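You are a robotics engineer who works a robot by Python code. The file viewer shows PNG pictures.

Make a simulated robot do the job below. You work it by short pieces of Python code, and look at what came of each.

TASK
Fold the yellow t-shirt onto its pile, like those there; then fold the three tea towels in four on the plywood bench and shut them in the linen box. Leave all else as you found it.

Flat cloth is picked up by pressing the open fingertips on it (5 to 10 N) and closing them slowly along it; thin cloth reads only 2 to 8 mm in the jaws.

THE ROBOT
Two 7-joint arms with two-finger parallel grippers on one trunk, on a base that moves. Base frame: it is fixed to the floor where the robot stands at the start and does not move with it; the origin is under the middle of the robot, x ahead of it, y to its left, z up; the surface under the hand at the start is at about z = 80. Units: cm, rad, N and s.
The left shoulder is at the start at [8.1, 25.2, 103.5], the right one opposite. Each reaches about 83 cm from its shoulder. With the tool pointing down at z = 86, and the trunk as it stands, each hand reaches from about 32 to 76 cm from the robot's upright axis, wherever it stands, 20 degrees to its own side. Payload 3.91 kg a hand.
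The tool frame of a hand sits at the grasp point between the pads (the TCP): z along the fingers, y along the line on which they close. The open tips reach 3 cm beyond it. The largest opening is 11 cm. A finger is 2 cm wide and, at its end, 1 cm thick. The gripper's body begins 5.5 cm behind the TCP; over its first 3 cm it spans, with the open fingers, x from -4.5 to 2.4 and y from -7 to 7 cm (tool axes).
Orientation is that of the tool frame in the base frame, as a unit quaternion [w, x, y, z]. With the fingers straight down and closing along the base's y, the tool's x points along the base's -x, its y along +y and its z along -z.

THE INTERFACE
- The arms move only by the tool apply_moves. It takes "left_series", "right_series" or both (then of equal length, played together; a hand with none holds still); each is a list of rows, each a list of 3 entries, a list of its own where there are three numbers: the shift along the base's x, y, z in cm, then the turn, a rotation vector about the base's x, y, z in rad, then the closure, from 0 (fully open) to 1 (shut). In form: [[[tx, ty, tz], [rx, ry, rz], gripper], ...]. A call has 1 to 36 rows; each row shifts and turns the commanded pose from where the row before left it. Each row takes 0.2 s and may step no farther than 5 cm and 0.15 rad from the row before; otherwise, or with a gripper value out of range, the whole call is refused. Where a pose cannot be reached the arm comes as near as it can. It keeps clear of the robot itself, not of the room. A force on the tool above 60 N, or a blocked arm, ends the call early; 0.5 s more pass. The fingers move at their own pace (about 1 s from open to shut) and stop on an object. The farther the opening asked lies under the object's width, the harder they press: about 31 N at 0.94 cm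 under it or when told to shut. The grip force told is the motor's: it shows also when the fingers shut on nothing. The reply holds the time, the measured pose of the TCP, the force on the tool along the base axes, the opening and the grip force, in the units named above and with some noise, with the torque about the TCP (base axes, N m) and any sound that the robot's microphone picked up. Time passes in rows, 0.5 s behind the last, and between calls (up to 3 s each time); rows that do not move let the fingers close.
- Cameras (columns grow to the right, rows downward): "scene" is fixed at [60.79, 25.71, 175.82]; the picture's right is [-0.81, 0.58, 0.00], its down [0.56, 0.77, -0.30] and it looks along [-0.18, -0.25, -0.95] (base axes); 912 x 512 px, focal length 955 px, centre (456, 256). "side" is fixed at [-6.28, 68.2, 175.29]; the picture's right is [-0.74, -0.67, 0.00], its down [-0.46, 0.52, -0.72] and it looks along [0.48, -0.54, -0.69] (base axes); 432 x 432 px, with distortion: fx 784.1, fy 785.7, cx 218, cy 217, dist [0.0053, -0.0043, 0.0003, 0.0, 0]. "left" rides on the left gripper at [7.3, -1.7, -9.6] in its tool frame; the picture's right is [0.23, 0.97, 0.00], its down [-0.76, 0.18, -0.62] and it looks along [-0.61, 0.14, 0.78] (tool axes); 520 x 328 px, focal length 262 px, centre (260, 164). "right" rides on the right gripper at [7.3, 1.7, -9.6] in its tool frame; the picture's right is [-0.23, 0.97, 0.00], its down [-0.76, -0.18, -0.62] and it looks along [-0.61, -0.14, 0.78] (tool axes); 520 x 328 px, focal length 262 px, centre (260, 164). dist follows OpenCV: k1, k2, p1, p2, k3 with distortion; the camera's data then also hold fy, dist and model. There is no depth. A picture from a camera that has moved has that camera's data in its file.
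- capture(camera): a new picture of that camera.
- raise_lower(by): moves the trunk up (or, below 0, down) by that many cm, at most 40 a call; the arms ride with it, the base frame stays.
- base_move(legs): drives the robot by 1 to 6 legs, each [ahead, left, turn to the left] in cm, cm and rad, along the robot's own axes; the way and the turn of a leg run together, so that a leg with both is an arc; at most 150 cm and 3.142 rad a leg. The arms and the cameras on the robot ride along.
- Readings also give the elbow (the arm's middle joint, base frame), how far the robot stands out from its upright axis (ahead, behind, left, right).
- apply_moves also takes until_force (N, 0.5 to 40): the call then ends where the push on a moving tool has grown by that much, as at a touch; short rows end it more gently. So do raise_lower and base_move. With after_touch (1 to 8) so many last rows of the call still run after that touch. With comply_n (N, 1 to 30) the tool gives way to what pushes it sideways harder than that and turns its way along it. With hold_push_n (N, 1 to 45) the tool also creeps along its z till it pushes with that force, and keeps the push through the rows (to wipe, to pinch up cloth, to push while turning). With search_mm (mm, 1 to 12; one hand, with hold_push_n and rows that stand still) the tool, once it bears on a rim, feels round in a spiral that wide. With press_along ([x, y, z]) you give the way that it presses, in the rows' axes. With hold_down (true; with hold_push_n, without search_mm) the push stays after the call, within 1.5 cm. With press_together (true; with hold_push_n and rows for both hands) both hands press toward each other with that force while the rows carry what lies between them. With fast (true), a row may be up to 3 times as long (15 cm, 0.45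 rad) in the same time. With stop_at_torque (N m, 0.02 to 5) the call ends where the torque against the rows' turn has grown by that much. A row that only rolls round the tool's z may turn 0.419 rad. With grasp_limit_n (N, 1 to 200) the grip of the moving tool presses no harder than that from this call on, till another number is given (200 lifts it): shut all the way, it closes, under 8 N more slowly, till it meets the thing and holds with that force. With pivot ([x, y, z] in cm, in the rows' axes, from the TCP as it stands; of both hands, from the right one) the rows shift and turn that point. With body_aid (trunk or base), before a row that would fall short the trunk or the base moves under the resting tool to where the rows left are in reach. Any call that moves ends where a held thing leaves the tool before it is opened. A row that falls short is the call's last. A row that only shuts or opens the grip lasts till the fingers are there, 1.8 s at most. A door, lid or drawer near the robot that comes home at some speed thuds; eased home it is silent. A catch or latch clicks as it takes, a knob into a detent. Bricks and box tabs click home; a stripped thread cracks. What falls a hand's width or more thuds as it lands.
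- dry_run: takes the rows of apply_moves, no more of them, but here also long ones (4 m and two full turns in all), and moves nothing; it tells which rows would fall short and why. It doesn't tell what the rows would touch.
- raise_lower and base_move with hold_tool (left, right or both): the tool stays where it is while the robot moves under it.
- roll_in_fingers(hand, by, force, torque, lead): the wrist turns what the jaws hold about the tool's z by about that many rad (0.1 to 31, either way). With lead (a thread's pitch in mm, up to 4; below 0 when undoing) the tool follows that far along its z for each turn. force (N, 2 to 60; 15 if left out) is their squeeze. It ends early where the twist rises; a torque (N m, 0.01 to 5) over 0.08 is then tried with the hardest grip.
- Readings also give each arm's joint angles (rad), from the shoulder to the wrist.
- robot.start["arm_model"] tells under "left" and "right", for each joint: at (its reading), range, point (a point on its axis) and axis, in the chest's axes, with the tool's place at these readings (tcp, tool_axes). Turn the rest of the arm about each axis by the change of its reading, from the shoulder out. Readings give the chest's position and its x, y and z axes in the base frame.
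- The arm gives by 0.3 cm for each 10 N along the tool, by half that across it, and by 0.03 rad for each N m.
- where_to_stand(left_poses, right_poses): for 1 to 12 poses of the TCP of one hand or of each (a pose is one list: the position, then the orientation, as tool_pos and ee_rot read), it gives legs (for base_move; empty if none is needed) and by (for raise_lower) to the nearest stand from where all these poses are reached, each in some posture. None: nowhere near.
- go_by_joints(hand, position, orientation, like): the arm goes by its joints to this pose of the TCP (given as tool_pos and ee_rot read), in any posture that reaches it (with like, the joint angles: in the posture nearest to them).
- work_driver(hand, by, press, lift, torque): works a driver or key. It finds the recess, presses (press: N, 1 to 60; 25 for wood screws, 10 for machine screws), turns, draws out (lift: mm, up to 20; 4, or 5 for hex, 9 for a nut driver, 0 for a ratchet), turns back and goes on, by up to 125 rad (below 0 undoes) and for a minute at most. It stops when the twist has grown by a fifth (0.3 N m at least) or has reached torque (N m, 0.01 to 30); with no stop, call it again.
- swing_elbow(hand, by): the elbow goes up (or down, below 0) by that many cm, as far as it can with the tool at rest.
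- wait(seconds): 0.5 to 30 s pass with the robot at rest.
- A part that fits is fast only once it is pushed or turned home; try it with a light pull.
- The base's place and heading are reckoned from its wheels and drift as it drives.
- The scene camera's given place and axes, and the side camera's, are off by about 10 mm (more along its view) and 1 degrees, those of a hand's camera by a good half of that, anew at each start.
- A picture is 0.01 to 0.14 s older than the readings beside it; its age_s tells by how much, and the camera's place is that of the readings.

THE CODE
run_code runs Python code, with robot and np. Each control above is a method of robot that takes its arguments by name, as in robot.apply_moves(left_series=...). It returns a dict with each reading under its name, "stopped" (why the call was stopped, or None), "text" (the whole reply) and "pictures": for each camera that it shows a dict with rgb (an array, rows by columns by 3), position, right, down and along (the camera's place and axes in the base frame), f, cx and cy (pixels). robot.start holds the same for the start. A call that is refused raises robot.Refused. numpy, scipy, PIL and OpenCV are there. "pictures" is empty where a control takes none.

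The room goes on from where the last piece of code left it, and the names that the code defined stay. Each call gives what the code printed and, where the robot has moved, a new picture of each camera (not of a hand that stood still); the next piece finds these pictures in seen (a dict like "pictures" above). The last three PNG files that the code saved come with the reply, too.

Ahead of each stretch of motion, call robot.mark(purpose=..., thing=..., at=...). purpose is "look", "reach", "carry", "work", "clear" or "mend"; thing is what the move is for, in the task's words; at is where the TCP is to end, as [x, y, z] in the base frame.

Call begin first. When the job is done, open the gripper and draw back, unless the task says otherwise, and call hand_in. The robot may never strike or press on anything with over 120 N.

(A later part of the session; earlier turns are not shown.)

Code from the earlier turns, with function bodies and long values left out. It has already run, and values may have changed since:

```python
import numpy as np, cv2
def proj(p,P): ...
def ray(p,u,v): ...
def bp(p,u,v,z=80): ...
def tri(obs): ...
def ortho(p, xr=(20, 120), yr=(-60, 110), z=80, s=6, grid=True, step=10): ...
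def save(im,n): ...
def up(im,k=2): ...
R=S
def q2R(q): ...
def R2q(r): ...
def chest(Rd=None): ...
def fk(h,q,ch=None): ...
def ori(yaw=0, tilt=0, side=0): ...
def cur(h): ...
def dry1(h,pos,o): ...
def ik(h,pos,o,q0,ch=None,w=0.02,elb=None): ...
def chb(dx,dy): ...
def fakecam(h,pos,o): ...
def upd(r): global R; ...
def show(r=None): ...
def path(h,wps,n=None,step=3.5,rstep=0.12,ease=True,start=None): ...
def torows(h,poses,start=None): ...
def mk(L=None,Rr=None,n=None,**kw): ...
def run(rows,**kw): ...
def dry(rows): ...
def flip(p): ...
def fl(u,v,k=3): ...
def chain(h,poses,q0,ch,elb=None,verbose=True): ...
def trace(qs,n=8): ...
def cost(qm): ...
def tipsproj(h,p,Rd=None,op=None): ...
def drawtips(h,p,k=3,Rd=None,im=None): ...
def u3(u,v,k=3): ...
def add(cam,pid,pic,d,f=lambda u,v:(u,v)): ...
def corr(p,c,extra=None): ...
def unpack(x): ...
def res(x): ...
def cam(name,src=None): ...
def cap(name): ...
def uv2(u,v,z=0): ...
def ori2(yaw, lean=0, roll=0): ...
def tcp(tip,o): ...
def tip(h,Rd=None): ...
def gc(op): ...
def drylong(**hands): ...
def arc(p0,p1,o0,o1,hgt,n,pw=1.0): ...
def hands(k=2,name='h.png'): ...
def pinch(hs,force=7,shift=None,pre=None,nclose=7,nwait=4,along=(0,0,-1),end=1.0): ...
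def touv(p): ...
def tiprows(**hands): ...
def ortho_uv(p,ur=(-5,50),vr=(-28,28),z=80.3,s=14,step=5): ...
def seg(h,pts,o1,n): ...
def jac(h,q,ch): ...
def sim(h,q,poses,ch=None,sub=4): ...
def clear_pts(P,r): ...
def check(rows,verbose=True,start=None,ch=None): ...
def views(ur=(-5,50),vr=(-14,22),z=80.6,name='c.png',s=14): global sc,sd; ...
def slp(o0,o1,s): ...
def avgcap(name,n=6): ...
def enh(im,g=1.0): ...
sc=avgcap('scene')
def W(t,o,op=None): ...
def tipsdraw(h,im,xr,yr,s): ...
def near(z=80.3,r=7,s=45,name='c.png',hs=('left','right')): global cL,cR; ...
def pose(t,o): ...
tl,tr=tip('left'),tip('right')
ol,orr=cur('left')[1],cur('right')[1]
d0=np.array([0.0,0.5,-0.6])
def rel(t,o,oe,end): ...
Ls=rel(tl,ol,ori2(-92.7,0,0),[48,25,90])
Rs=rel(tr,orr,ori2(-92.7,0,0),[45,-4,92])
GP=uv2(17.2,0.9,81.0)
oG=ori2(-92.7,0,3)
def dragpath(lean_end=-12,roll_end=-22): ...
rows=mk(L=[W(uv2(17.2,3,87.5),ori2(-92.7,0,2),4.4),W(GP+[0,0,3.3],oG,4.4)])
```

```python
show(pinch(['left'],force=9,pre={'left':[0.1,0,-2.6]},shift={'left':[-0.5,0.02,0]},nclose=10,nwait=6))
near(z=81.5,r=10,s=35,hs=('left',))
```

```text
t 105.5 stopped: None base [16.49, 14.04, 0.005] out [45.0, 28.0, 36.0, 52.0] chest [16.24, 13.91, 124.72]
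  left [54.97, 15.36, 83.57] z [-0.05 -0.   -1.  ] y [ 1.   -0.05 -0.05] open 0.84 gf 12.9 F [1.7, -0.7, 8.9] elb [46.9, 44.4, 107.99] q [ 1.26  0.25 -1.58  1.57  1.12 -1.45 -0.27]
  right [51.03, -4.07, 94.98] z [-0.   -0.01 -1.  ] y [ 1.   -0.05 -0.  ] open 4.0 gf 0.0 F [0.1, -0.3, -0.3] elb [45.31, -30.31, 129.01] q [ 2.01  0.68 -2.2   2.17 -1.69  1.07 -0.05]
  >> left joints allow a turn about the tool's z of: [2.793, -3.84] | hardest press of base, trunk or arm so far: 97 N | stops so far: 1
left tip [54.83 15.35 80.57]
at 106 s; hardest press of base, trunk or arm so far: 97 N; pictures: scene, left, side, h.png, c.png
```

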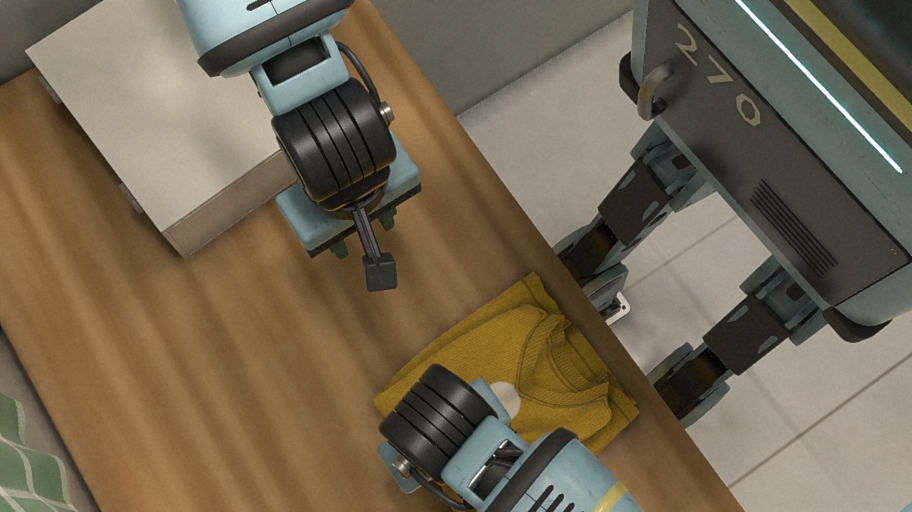

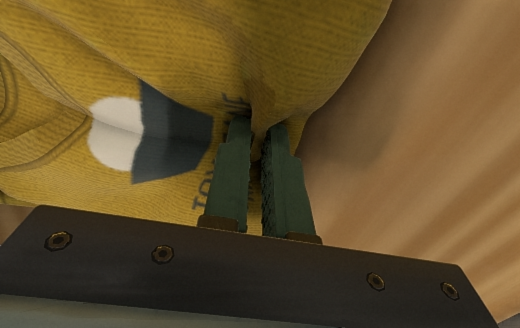

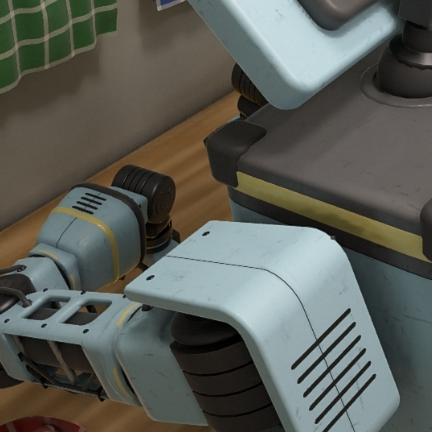

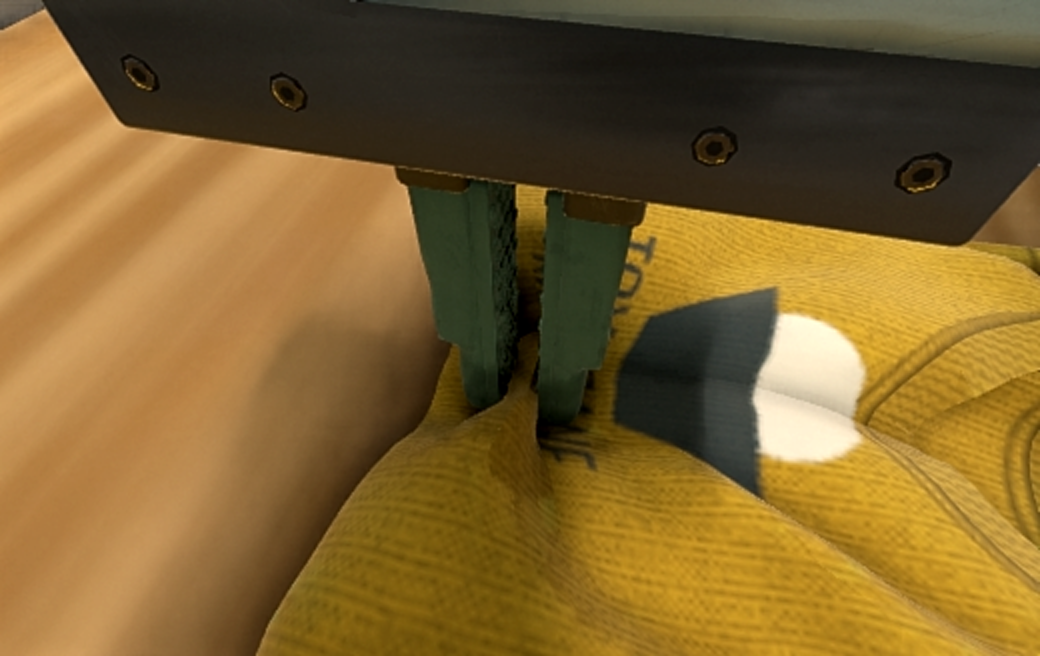

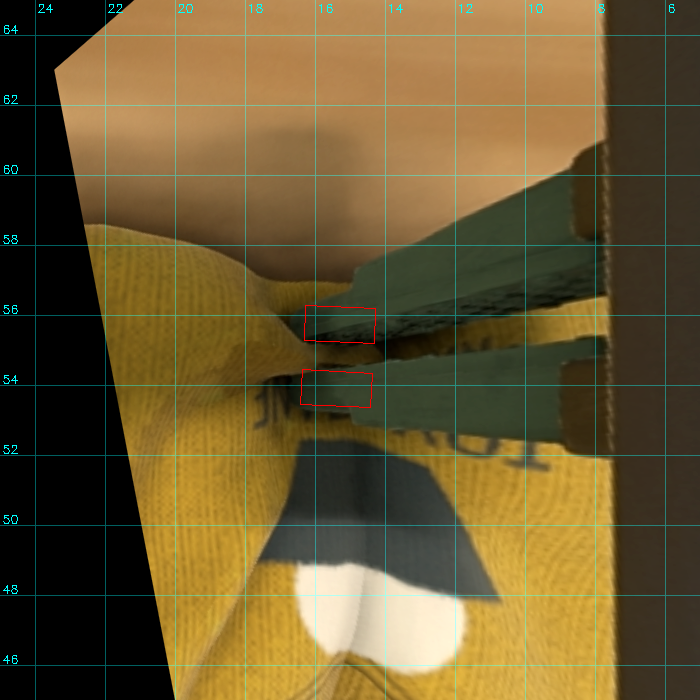

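```python
wp=[([55.6,15.3,82.2],-92.7,0,2),([60,15.2,83.2],-88,0,0),([66.5,17,83.8],-68,0,-2),([72.5,21.8,84.2],-42,-6,-4),([75.3,29,85],-16,-10,-6),([75.6,36,87],-4,-12,-8)]
rows=mk(L=[W(np.array(p,float),ori2(y,l,r)) for p,y,l,r in wp],step=1.8,rstep=0.09)
if check(rows)>1 and dry(rows):
    robot.mark(purpose='carry',thing='the folded yellow t-shirt',at=[75,63.5,88])
    show(run(rows));cL=cap('left');sd=cap('side');sc=cap('scene')
    save(up(flip(cL),2),'h.png');save(np.hstack([ortho(p,(50,92),(0,55),81.5,14,step=5) for p in(cL,sd)]),'c.png')
```

```text
left clear {} elbow end [ 46.46  51.81 111.87] zmin 108.6 maxerr 0.0 q [ 1.34  0.48 -1.32  1.25  0.95 -1.42  0.71]
25 rows: every row is in reach
t 110.9 stopped: None base [16.48, 14.04, 0.005] out [62.0, 28.0, 46.0, 52.0] chest [16.24, 13.94, 124.75]
  left [74.82, 35.75, 89.52] z [ 0.21  0.12 -0.97] y [0.04 0.99 0.13] open 0.71 gf 8.2 F [-0.3, -0.3, -0.2] elb [46.29, 51.8, 111.61] q [ 1.32  0.47 -1.31  1.24  0.95 -1.42  0.71]
  right [51.05, -4.05, 94.98] z [-0.   -0.01 -1.  ] y [ 1.   -0.05 -0.  ] open 4.0 gf 0.0 F [-0.1, 0.0, -0.5] elb [45.31, -30.31, 129.01] q [ 2.01  0.68 -2.21  2.17 -1.69  1.07 -0.05]
  >> left joints allow a turn about the tool's z of: [3.84, -3.142] | hardest press of base, trunk or arm so far: 97 N | stops so far: 1
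at 111 s; hardest press of base, trunk or arm so far: 97 N; pictures: scene, left, side, h.png, c.png
```

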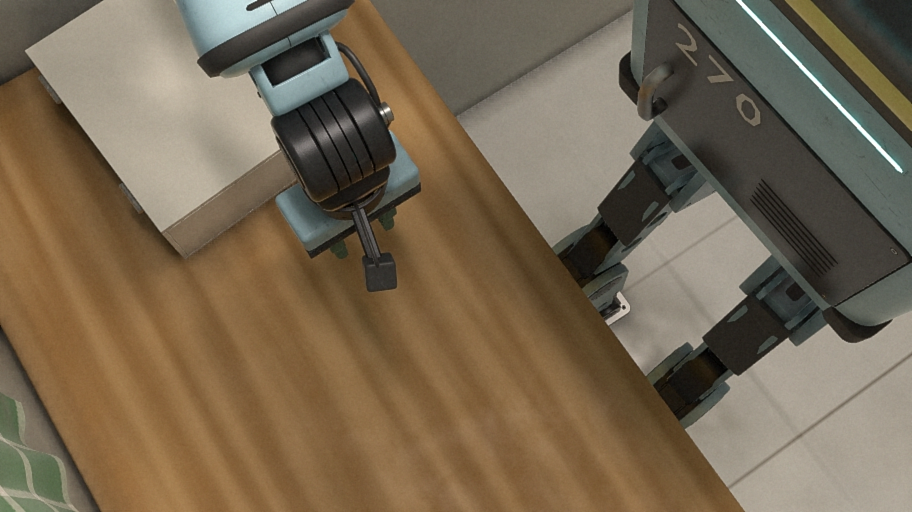

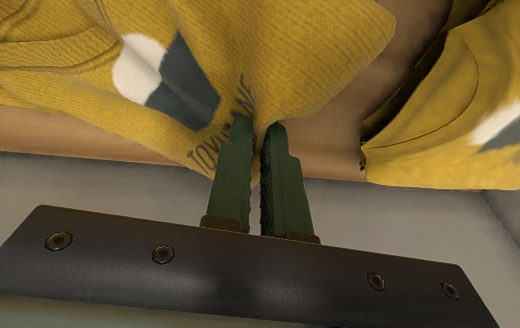

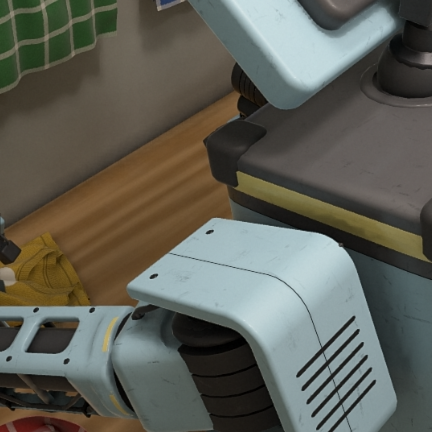

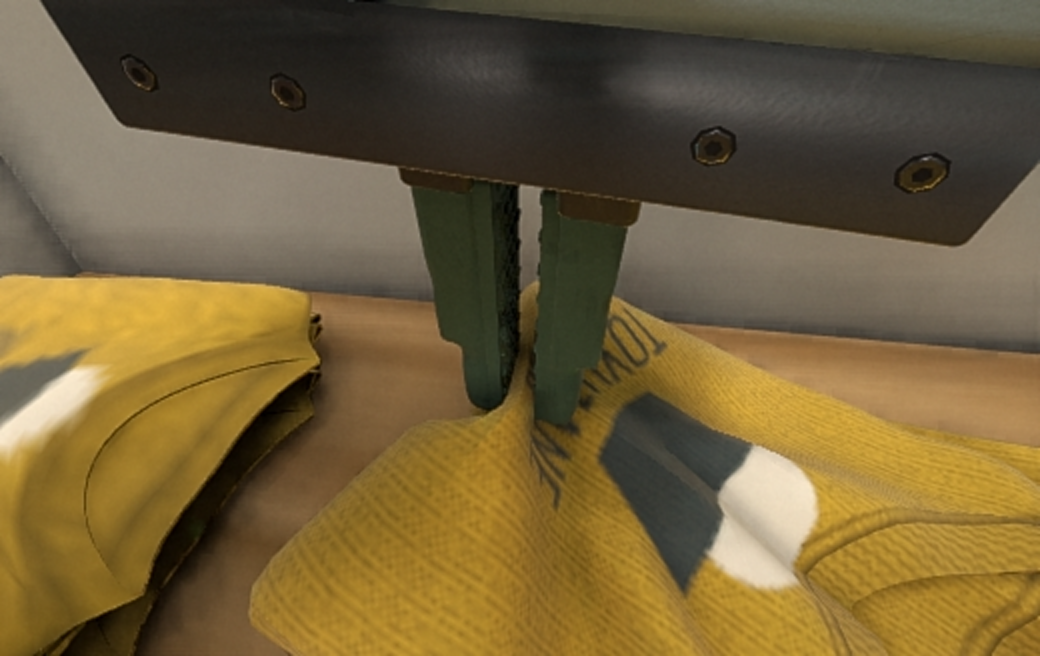

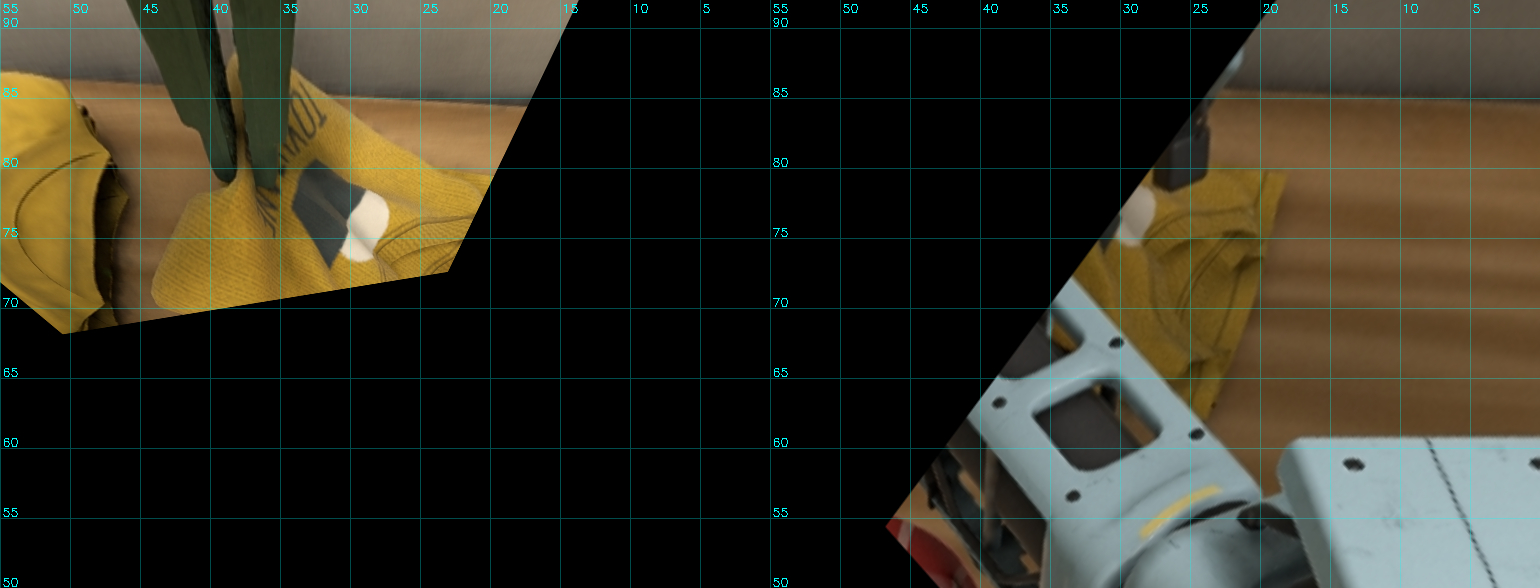

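```python
wp=[([76.6,41,90],3,-12,-9),([76.5,48,91],4,-12,-11),([75.8,56,89.3],2,-10,-12),([75.4,61,87.3],-1,-8,-12),([75.3,63.3,86.3],-2,-6,-12)]
rows=mk(L=[W(np.array(p,float),ori2(y,l,r)) for p,y,l,r in wp],step=1.8,rstep=0.09)
if check(rows)>0.5 and dry(rows):
    show(run(rows));cL=cap('left')
    save(up(flip(cL),3),'h.png');save(ortho(cL,(60,92),(40,75),84.5,20,step=5),'c.png')
```

```text
left clear {'Lwall': (2.3, 'body')} elbow end [ 42.71  59.39 114.13] zmin 112.1 maxerr 0.0 q [ 1.34  0.74 -1.26  0.88  1.09 -1.3   0.14]
19 rows: every row is in reach
t 115.3 stopped: None base [16.49, 14.04, 0.005] out [63.0, 28.0, 53.0, 52.0] chest [16.31, 13.91, 124.69]
  left [74.89, 62.62, 89.23] z [ 0.11  0.2  -0.97] y [0.01 0.98 0.21] open 0.71 gf 8.2 F [-0.1, -1.0, 0.3] elb [42.59, 59.61, 114.08] q [ 1.35  0.74 -1.26  0.89  1.09 -1.3   0.15]
  right [51.06, -4.07, 94.97] z [-0.   -0.01 -1.  ] y [ 1.   -0.05 -0.  ] open 4.0 gf 0.1 F [-0.4, 0.3, -0.3] elb [45.39, -30.29, 128.99] q [ 2.01  0.68 -2.2   2.17 -1.69  1.07 -0.05]
  >> left joints allow a turn about the tool's z of: [3.142, -2.967] | hardest press of base, trunk or arm so far: 97 N | stops so far: 1
at 115 s; hardest press of base, trunk or arm so far: 97 N; pictures: scene, left, side, h.png, c.png
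```

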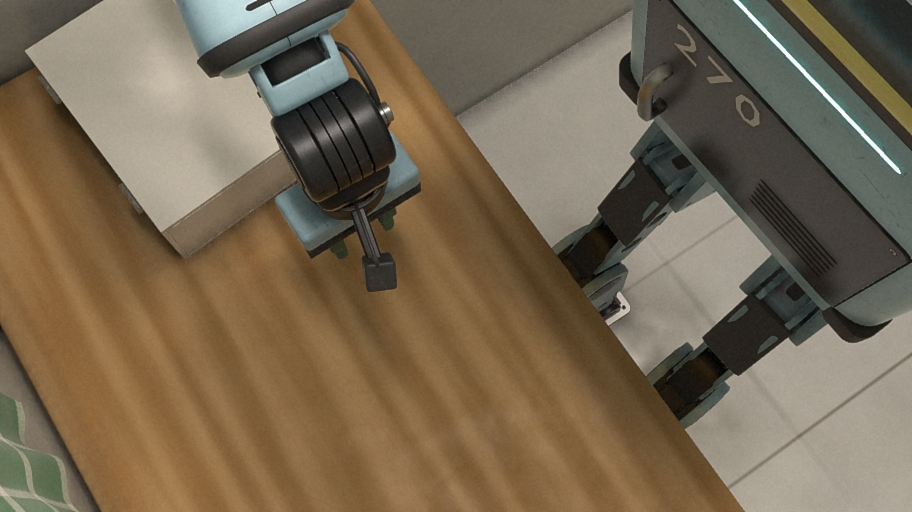

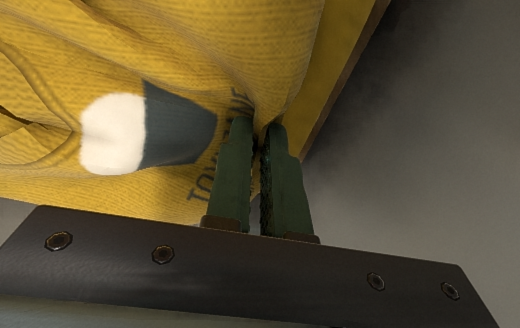

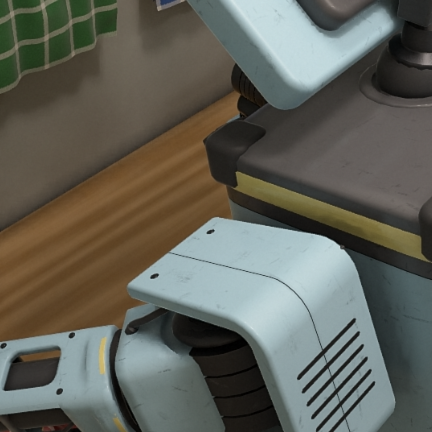

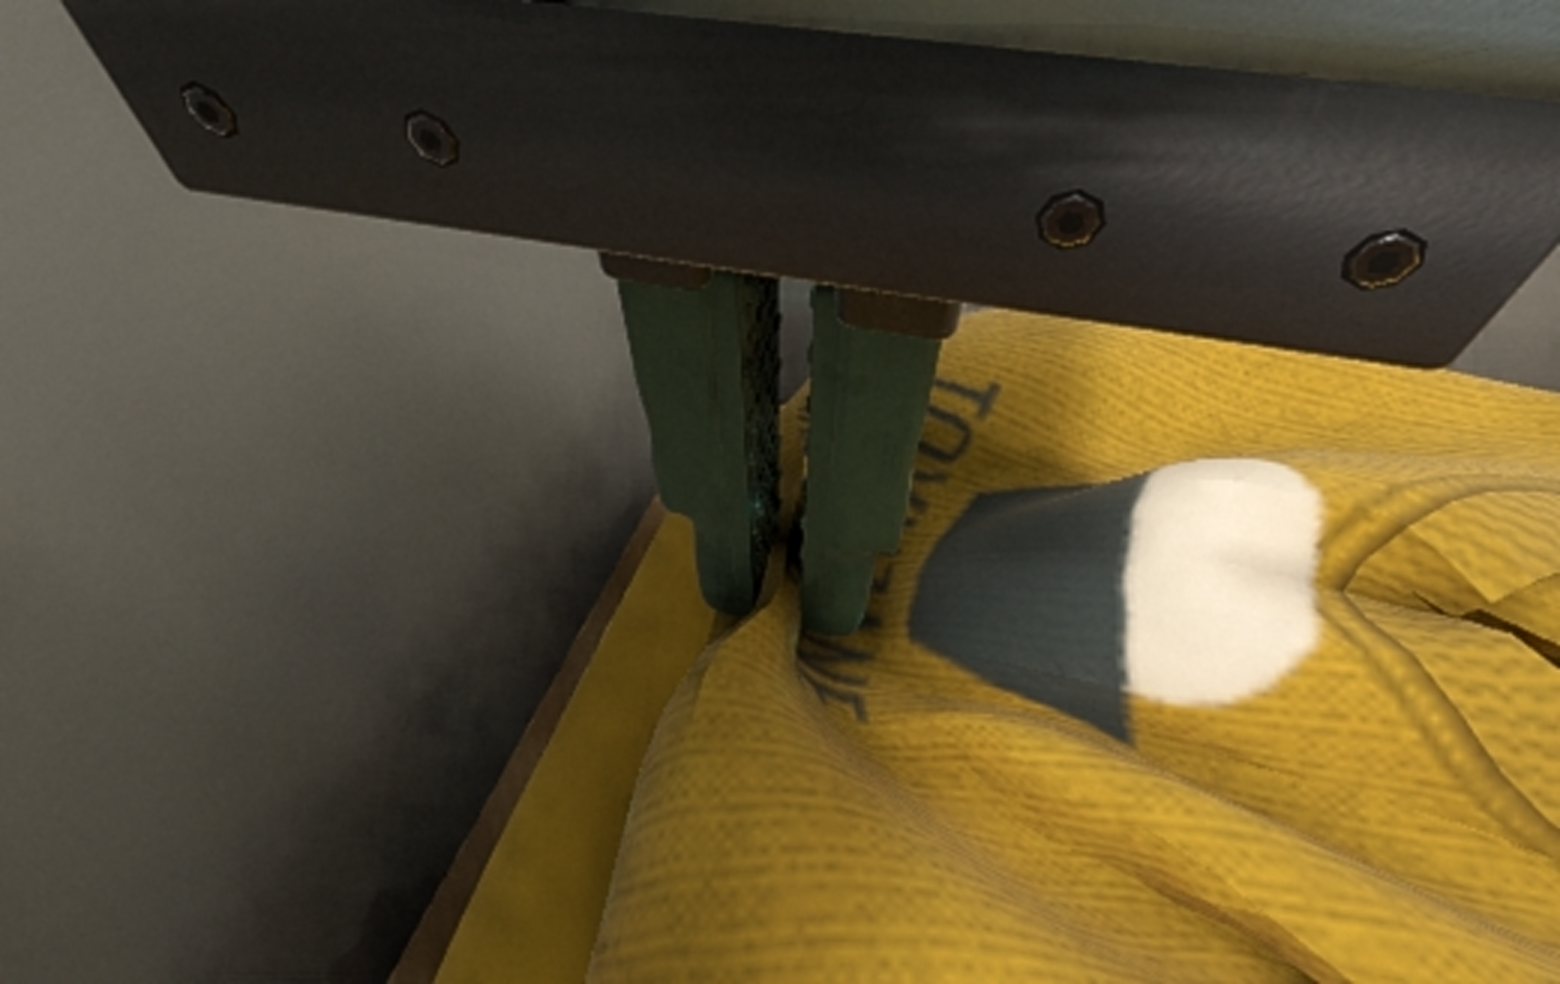

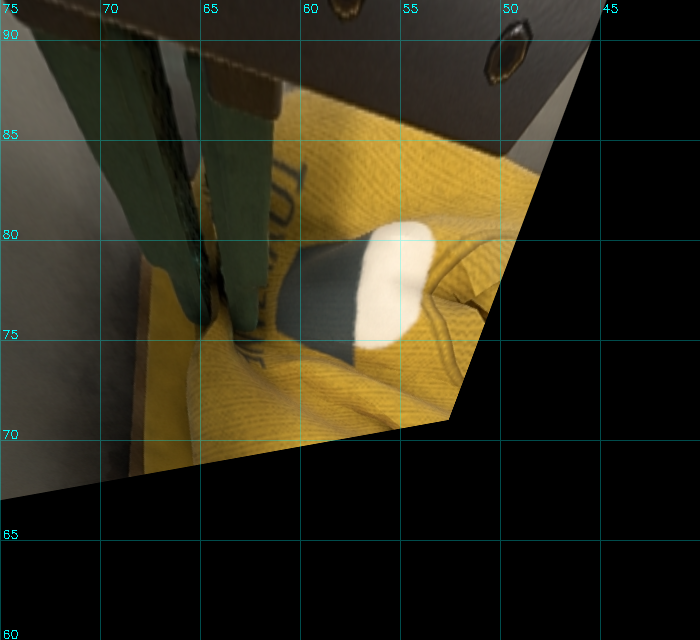

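```python
o=ori2(-2,-6,-13);t=np.array([75.2,63.8,85.2])
Ls=[((tip('left')+t)/2,o,1),(t,o,1),(t+[0,0.3,0],o,gc(2)),(t+[0,0.6,0.1],o,gc(3.6)),(t+[0,0.6,0.5],o,gc(4.6)),(t+[-0.2,0.2,2],o,gc(5))]
p=Ls[-1][0];e=np.array([63,52,100.]);oe=ori2(0,-8,0)
for i in range(1,9):
    s=i/8;Ls.append((np.array([p[0]+(e[0]-p[0])*s**1.6,p[1]+(e[1]-p[1])*s**1.3,p[2]+(e[2]-p[2])*(1-(1-s)**1.5)]),slp(o,oe,s),gc(5+6*s)))
rows=tiprows(left=Ls)
if check(rows)>0.5 and dry(rows):
    robot.mark(purpose='clear',thing='the yellow t-shirt on its pile',at=[float(v) for v in tcp(e,oe)])
    show(run(rows));cL=cap('left');PLpile=cL
    save(up(flip(cL),3),'h.png');save(ortho(cL,(55,92),(38,75),85,20,step=5),'c.png')
```

```text
left clear {'Lwall': (-3.0, 'elb')} elbow end [ 33.81  68.17 118.83] zmin 113.7 maxerr 0.0 q [ 1.36  1.14 -1.12  1.83  1.34 -1.57  0.65]
at 115 s; hardest press of base, trunk or arm so far: 97 N; pictures: none, as the robot has not moved
```

```python
Ls=Ls[:6]
e=np.array([68,39,97.]);oe=ori2(55,0,0)
for i in range(1,11):
    s=i/10;Ls.append((np.array([p[0]+(e[0]-p[0])*s**1.8,p[1]+(e[1]-p[1])*s**1.4,p[2]+(e[2]-p[2])*(1-(1-s)**2)]),slp(o,oe,s),gc(5+6*s)))
rows=tiprows(left=Ls)
if check(rows)>1.0 and dry(rows):
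    robot.mark(purpose='clear',thing='the yellow t-shirt on its pile',at=[float(v) for v in tcp(e,oe)])
    show(run(rows));cL=cap('left');PLpile=cL
    save(up(flip(cL),3),'h.png');save(ortho(cL,(55,92),(38,75),85,20,step=5),'c.png')
```

```text
left clear {'Lwall': (1.4, 'body')} elbow end [ 44.02  57.83 114.2 ] zmin 113.7 maxerr 0.0 q [ 1.35  0.67 -1.09  1.55  1.23 -1.76  1.72]
16 rows: every row is in reach
t 119.4 stopped: None base [16.49, 14.03, 0.005] out [58.0, 28.0, 52.0, 52.0] chest [16.28, 13.9, 124.71]
  left [68.03, 39.05, 99.95] z [ 0.01  0.   -1.  ] y [-0.82  0.57 -0.  ] open 11.0 gf 0.0 F [-0.1, -0.1, 0.2] elb [43.92, 57.89, 114.19] q [ 1.35  0.68 -1.09  1.55  1.23 -1.75  1.72]
  right [51.05, -4.08, 95.0] z [-0.   -0.01 -1.  ] y [ 1.   -0.05 -0.  ] open 4.0 gf 0.1 F [-0.3, 0.5, -0.4] elb [45.3, -30.29, 129.0] q [ 2.01  0.68 -2.2   2.17 -1.69  1.07 -0.05]
  >> left joints allow a turn about the tool's z of: [4.712, -1.396] | hardest press of base, trunk or arm so far: 97 N | stops so far: 1
at 119 s; hardest press of base, trunk or arm so far: 97 N; pictures: scene, left, side, h.png, c.png
```

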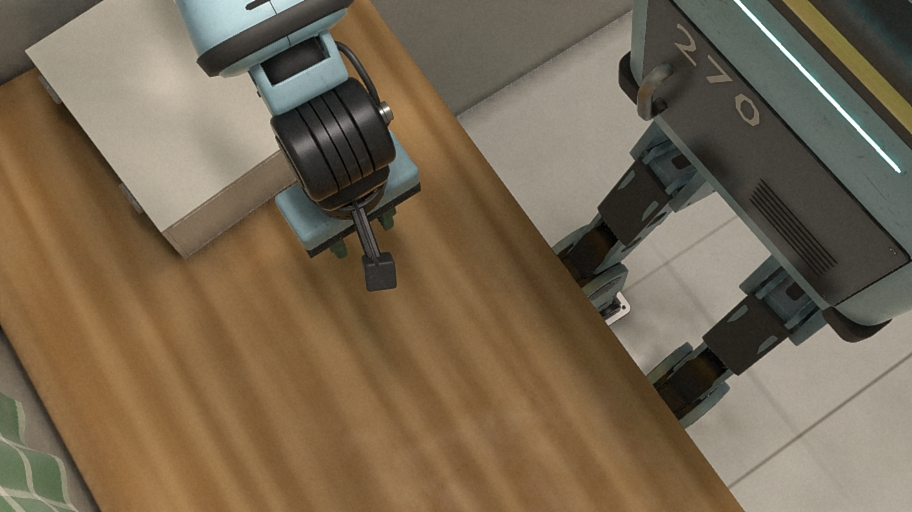

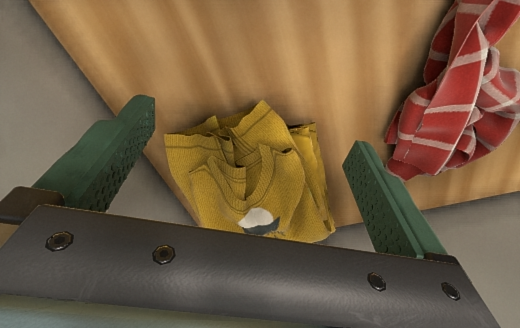

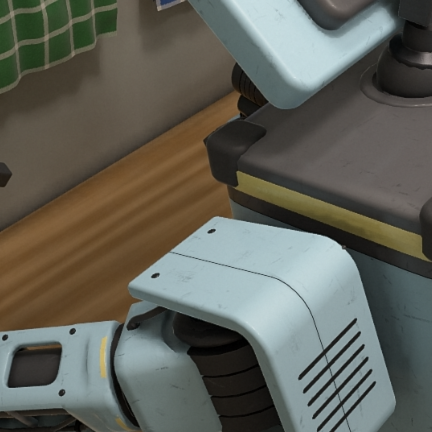

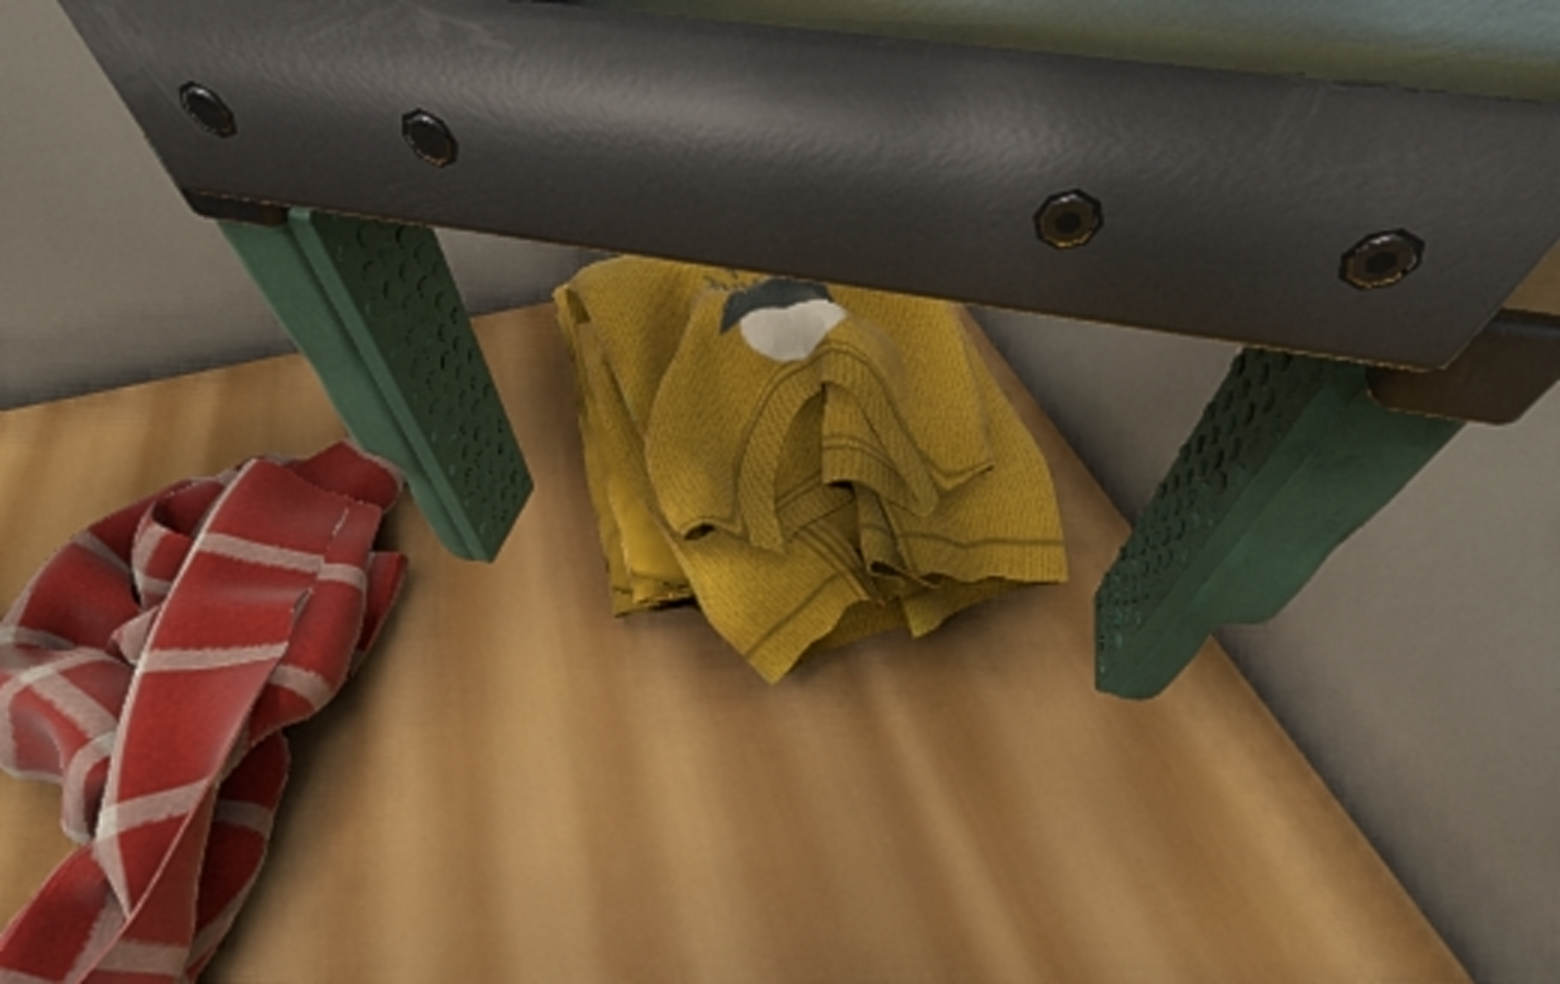

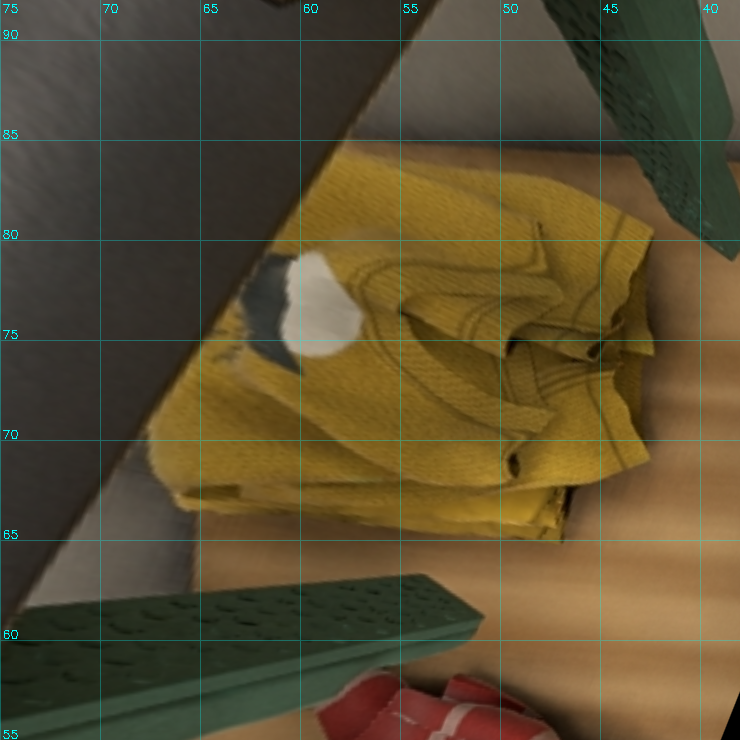

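```python
o=ori2(-2,-6,-10);t=np.array([75.3,62.5,92.5])
rows=mk(L=[W([72.5,50,96],ori2(25,-5,-5),7),W(t,o,5)],rstep=0.13)
if check(rows)>1.0 and dry(rows):
    robot.mark(purpose='mend',thing='the yellow t-shirt on its pile',at=[float(v) for v in tcp(t,o)])
    rr=rows['left_series'];k=len(rr)//2
    run({'left_series':rr[:k]});PLm=cap('left');show(run({'left_series':rr[k:]}));cL=cap('left')
    save(up(flip(PLm),3),'a.png');save(up(flip(cL),3),'h.png')
```

```text
left clear {'Lwall': (2.8, 'body')} elbow end [ 42.23  61.02 116.64] zmin 114.6 maxerr 0.0 q [ 1.43  0.8  -1.24  1.    1.14 -1.43  0.16]
10 rows: every row is in reach
t 122.2 stopped: None base [16.49, 14.04, 0.005] out [63.0, 28.0, 54.0, 52.0] chest [16.27, 13.93, 124.71]
  left [75.01, 62.02, 95.44] z [ 0.1   0.17 -0.98] y [0.02 0.98 0.17] open 4.99 gf 0.1 F [-0.3, -0.2, 0.1] elb [42.3, 60.91, 116.5] q [ 1.42  0.79 -1.22  0.99  1.13 -1.44  0.15]
  right [51.04, -4.05, 94.98] z [-0.   -0.01 -1.  ] y [ 1.   -0.05 -0.  ] open 4.0 gf 0.0 F [-0.3, 0.3, -0.6] elb [45.3, -30.29, 129.0] q [ 2.01  0.68 -2.2   2.17 -1.69  1.07 -0.05]
  >> left joints allow a turn about the tool's z of: [3.142, -2.967] | hardest press of base, trunk or arm so far: 97 N | stops so far: 1
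at 122 s; hardest press of base, trunk or arm so far: 97 N; pictures: scene, left, side, a.png, h.png
```

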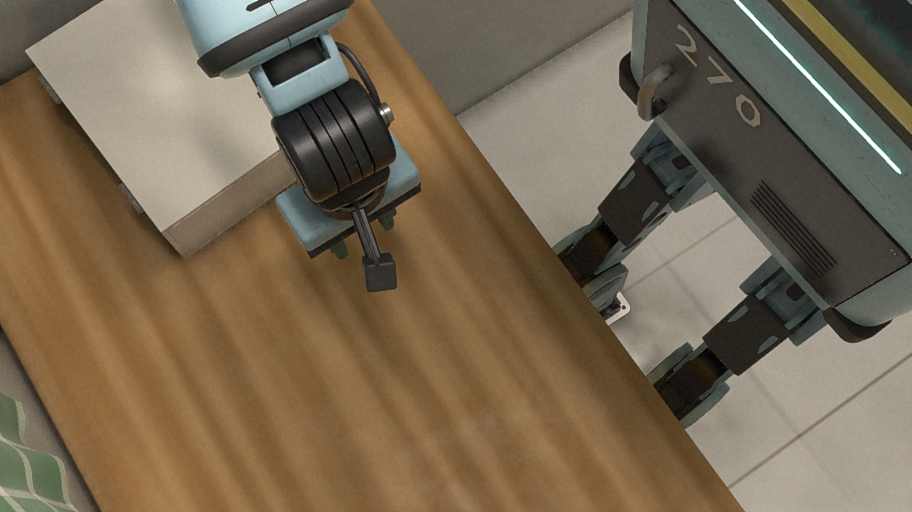

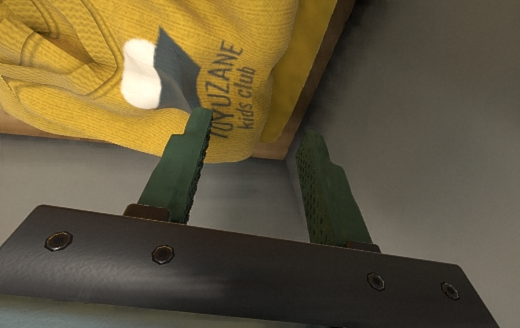

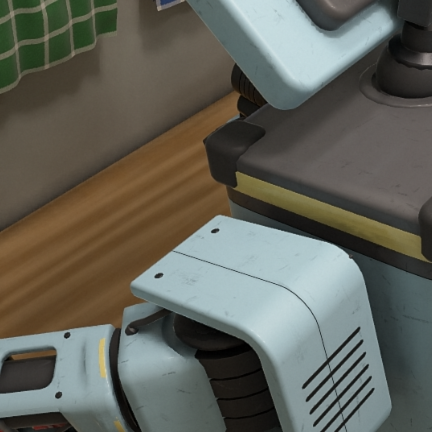

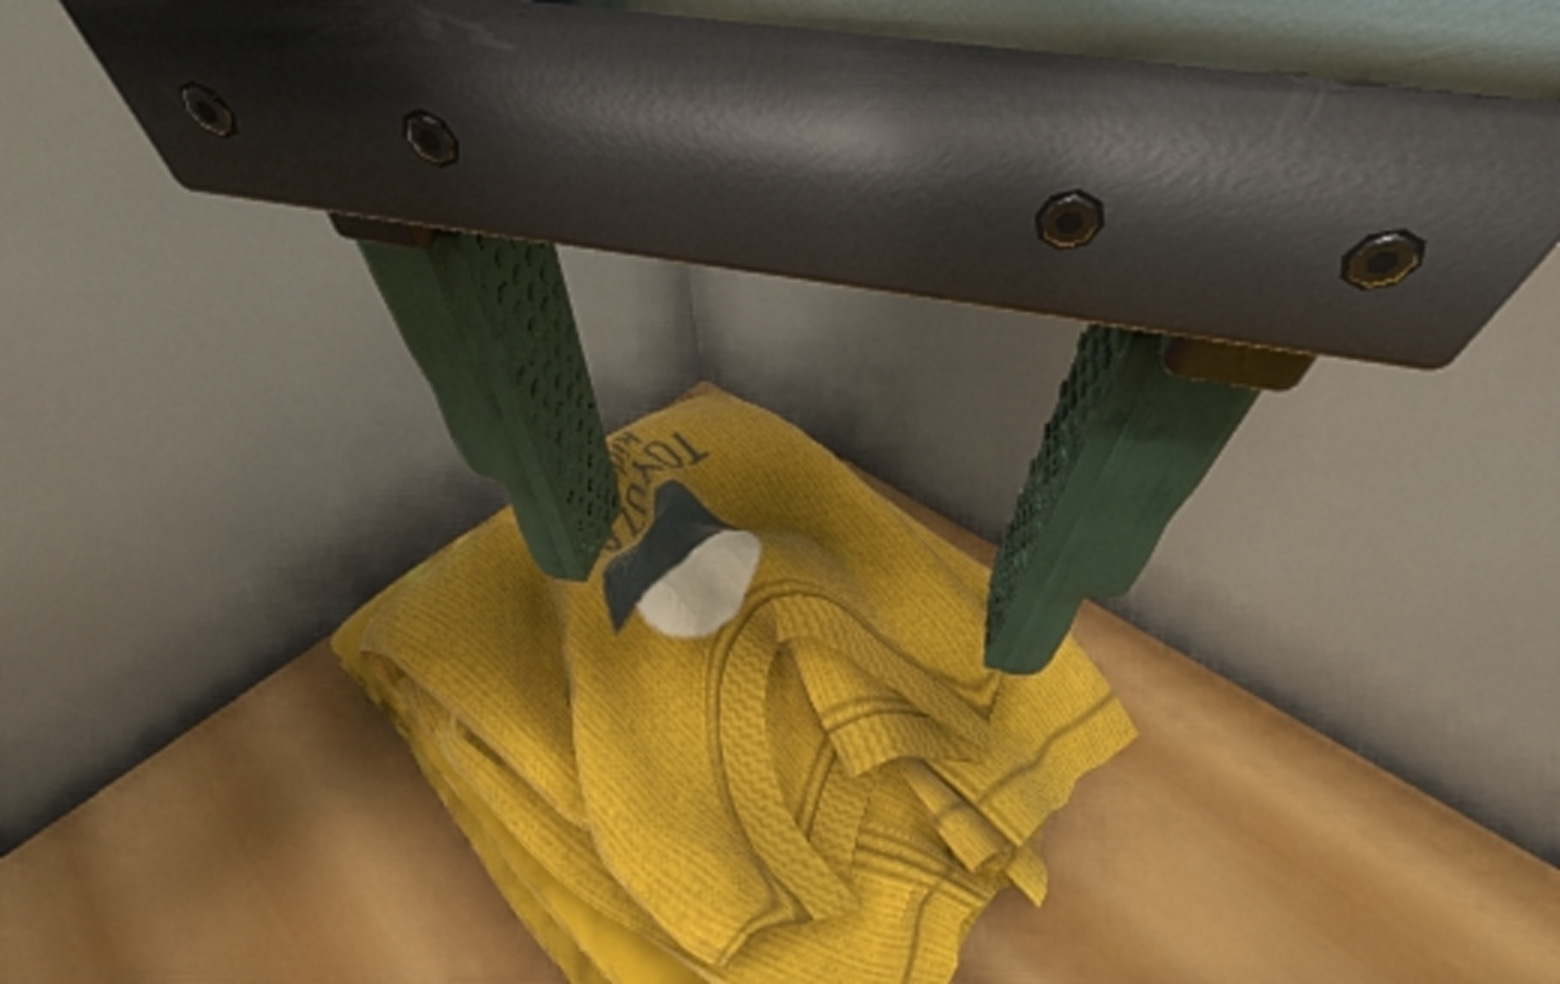

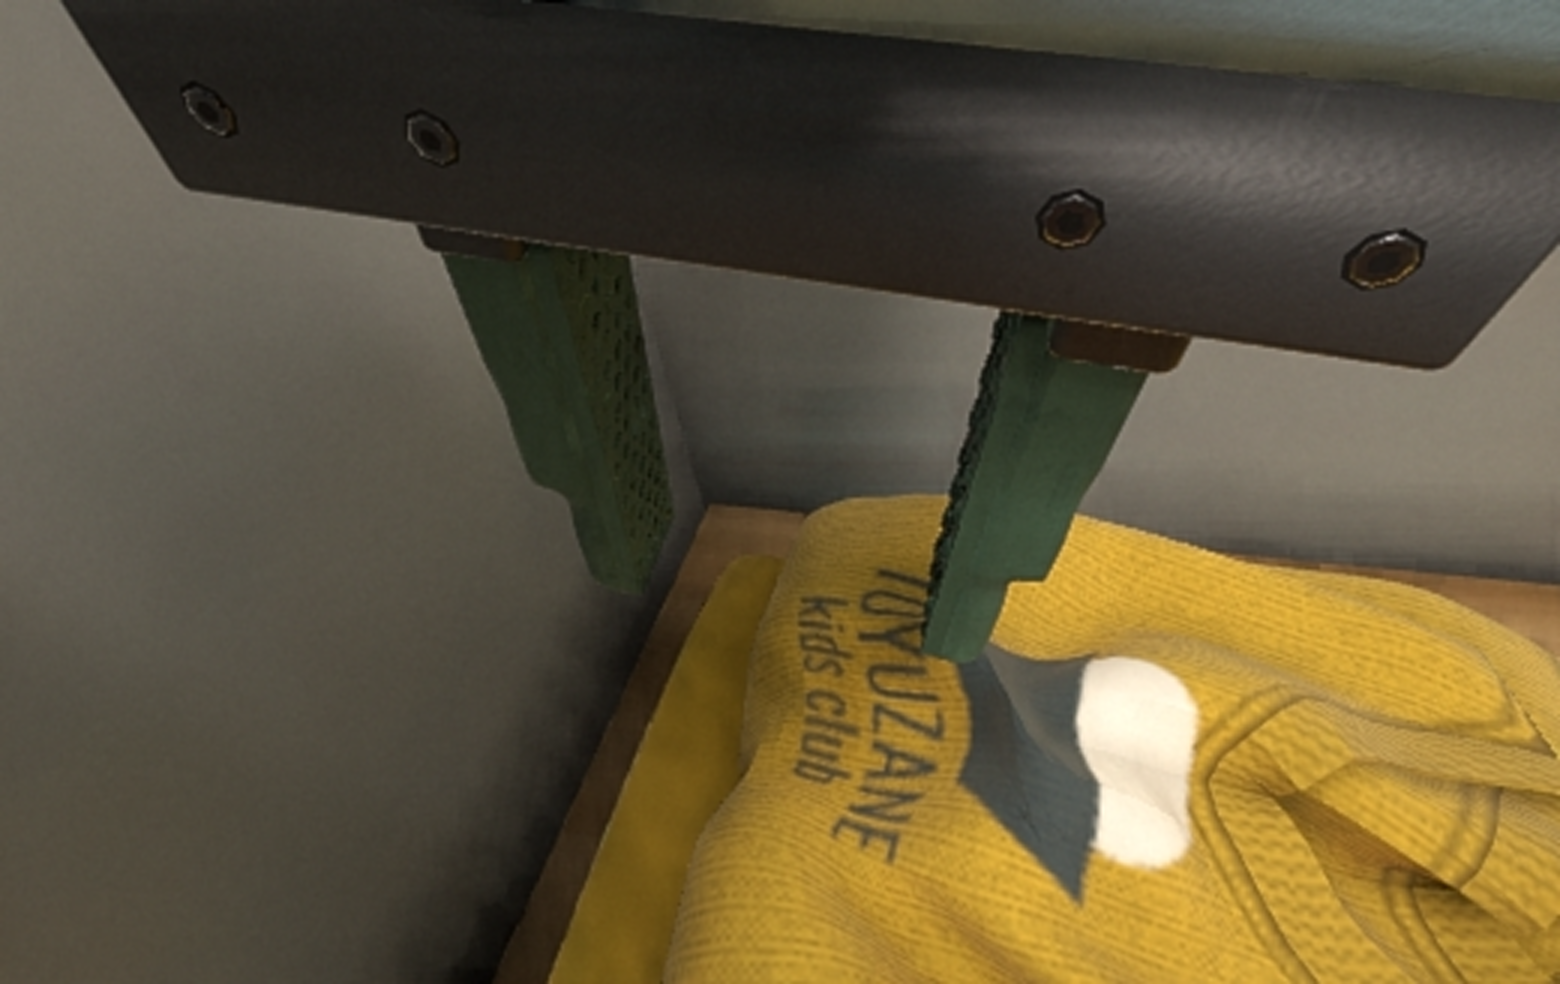

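```python
A_,B_,C_=PLpile,PLm,cL
for k,ob in dict(darkcorner=[(A_,722,333),(B_,617,633),(C_,1080,904)],T=[(B_,690,440),(C_,880,572)],collarV=[(A_,825,383),(B_,780,642),(C_,1275,797)],hemfar=[(A_,1068,581),(B_,1139,735)],shfar=[(A_,992,467),(B_,995,690)],shnear=[(A_,686,536),(B_,724,964)],collarnear=[(A_,783,551),(B_,855,908)],collarfar=[(A_,932,512),(B_,985,755)],hemmid=[(A_,916,636),(B_,1042,907)],foldnear=[(A_,567,290),(B_,362,655)],corner=[(B_,708,381),(C_,708,506)]).items():
    print(k,tri([(p,*fl(u,v)) for p,u,v in ob]))
print([bp(C_,*fl(u,v),85) for u,v in[(668,980),(700,830),(750,770),(745,700),(765,610),(805,520)]])
print([bp(C_,*fl(u,v),83) for u,v in[(552,980),(645,730),(735,562)]])
print(bp(A_,*fl(775,683),83))
```

```text
darkcorner (array([72.43, 57.08, 87.39]), [0.1, 0.05, 0.09])
T (array([80.48, 61.83, 86.83]), [0.05, 0.05])
collarV (array([75.45, 53.12, 86.86]), [0.18, 0.09, 0.21])
hemfar (array([81.94, 43.24, 82.74]), [0.06, 0.06])
shfar (array([79.27, 47.13, 86.16]), [0.7, 0.7])
shnear (array([68.06, 48.7 , 85.86]), [0.05, 0.05])
collarnear (array([71.19, 47.  , 85.51]), [0.06, 0.06])
collarfar (array([76.92, 46.44, 85.69]), [0.18, 0.18])
hemmid (array([75.18, 43.29, 82.77]), [0.03, 0.03])
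foldnear (array([67.05, 63.43, 86.71]), [0.03, 0.03])
corner (array([90.21, 71.36, 79.05]), [0.12, 0.12])
[array([70.25, 65.25, 85.  ]), array([73.46, 65.46, 85.  ]), array([75.13, 64.6 , 85.  ]), array([77.08, 65.22, 85.  ]), array([80.14, 65.35, 85.  ]), array([83.93, 64.84, 85.  ])]
[array([70.15, 68.75, 83.  ]), array([76.84, 68.67, 83.  ]), array([83.58, 67.57, 83.  ])]
[69.52 43.38 83.  ]
at 122 s; hardest press of base, trunk or arm so far: 97 N; pictures: none, as the robot has not moved
```

```python
o=ori2(-2,-4,-5);t=np.array([75.4,64.0,84.1])
Ls=[(tip('left')*(1-s)+t*s,slp(cur('left')[1],o,s),gc(4.1)) for s in(0.15,0.4,0.65,0.85,1)]+[(t,o,gc(4.1))]
Ls+=[(t+[0,-1.3*i/6,0],o,gc(4.1*(1-i/6))) for i in range(1,7)]+[(t+[0,-1.3,0],o,1)]
rows=tiprows(left=Ls)
if check(rows)>0.0 and dry(rows):
    show(run(rows));cL=cap('left');save(up(flip(cL),3),'h.png')
```

```text
left clear {'Lwall': (0.5, 'body')} elbow end [ 44.05  57.24 113.33] zmin 113.3 maxerr 0.0 q [ 1.34  0.66 -1.2   0.67  1.2  -1.28 -0.03]
13 rows: every row is in reach
t 124.8 stopped: None base [16.49, 14.05, 0.005] out [63.0, 28.0, 54.0, 52.0] chest [16.18, 13.84, 124.7]
  left [75.24, 62.53, 87.66] z [ 0.08  0.08 -0.99] y [0.02 1.   0.08] open 0.87 gf 7.9 F [0.1, 2.1, 12.9] elb [44.01, 57.28, 113.4] q [ 1.33  0.66 -1.17  0.67  1.18 -1.29 -0.04]
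  right [50.97, -4.08, 94.93] z [-0. -0. -1.] y [ 1.   -0.05 -0.  ] open 4.0 gf 0.0 F [-0.2, 0.1, 0.1] elb [45.4, -30.31, 129.0] q [ 2.01  0.68 -2.2   2.17 -1.69  1.07 -0.05]
  >> left joints allow a turn about the tool's z of: [2.967, -3.142] | hardest press of base, trunk or arm so far: 97 N | stops so far: 1
at 125 s; hardest press of base, trunk or arm so far: 97 N; pictures: scene, left, side, h.png
```

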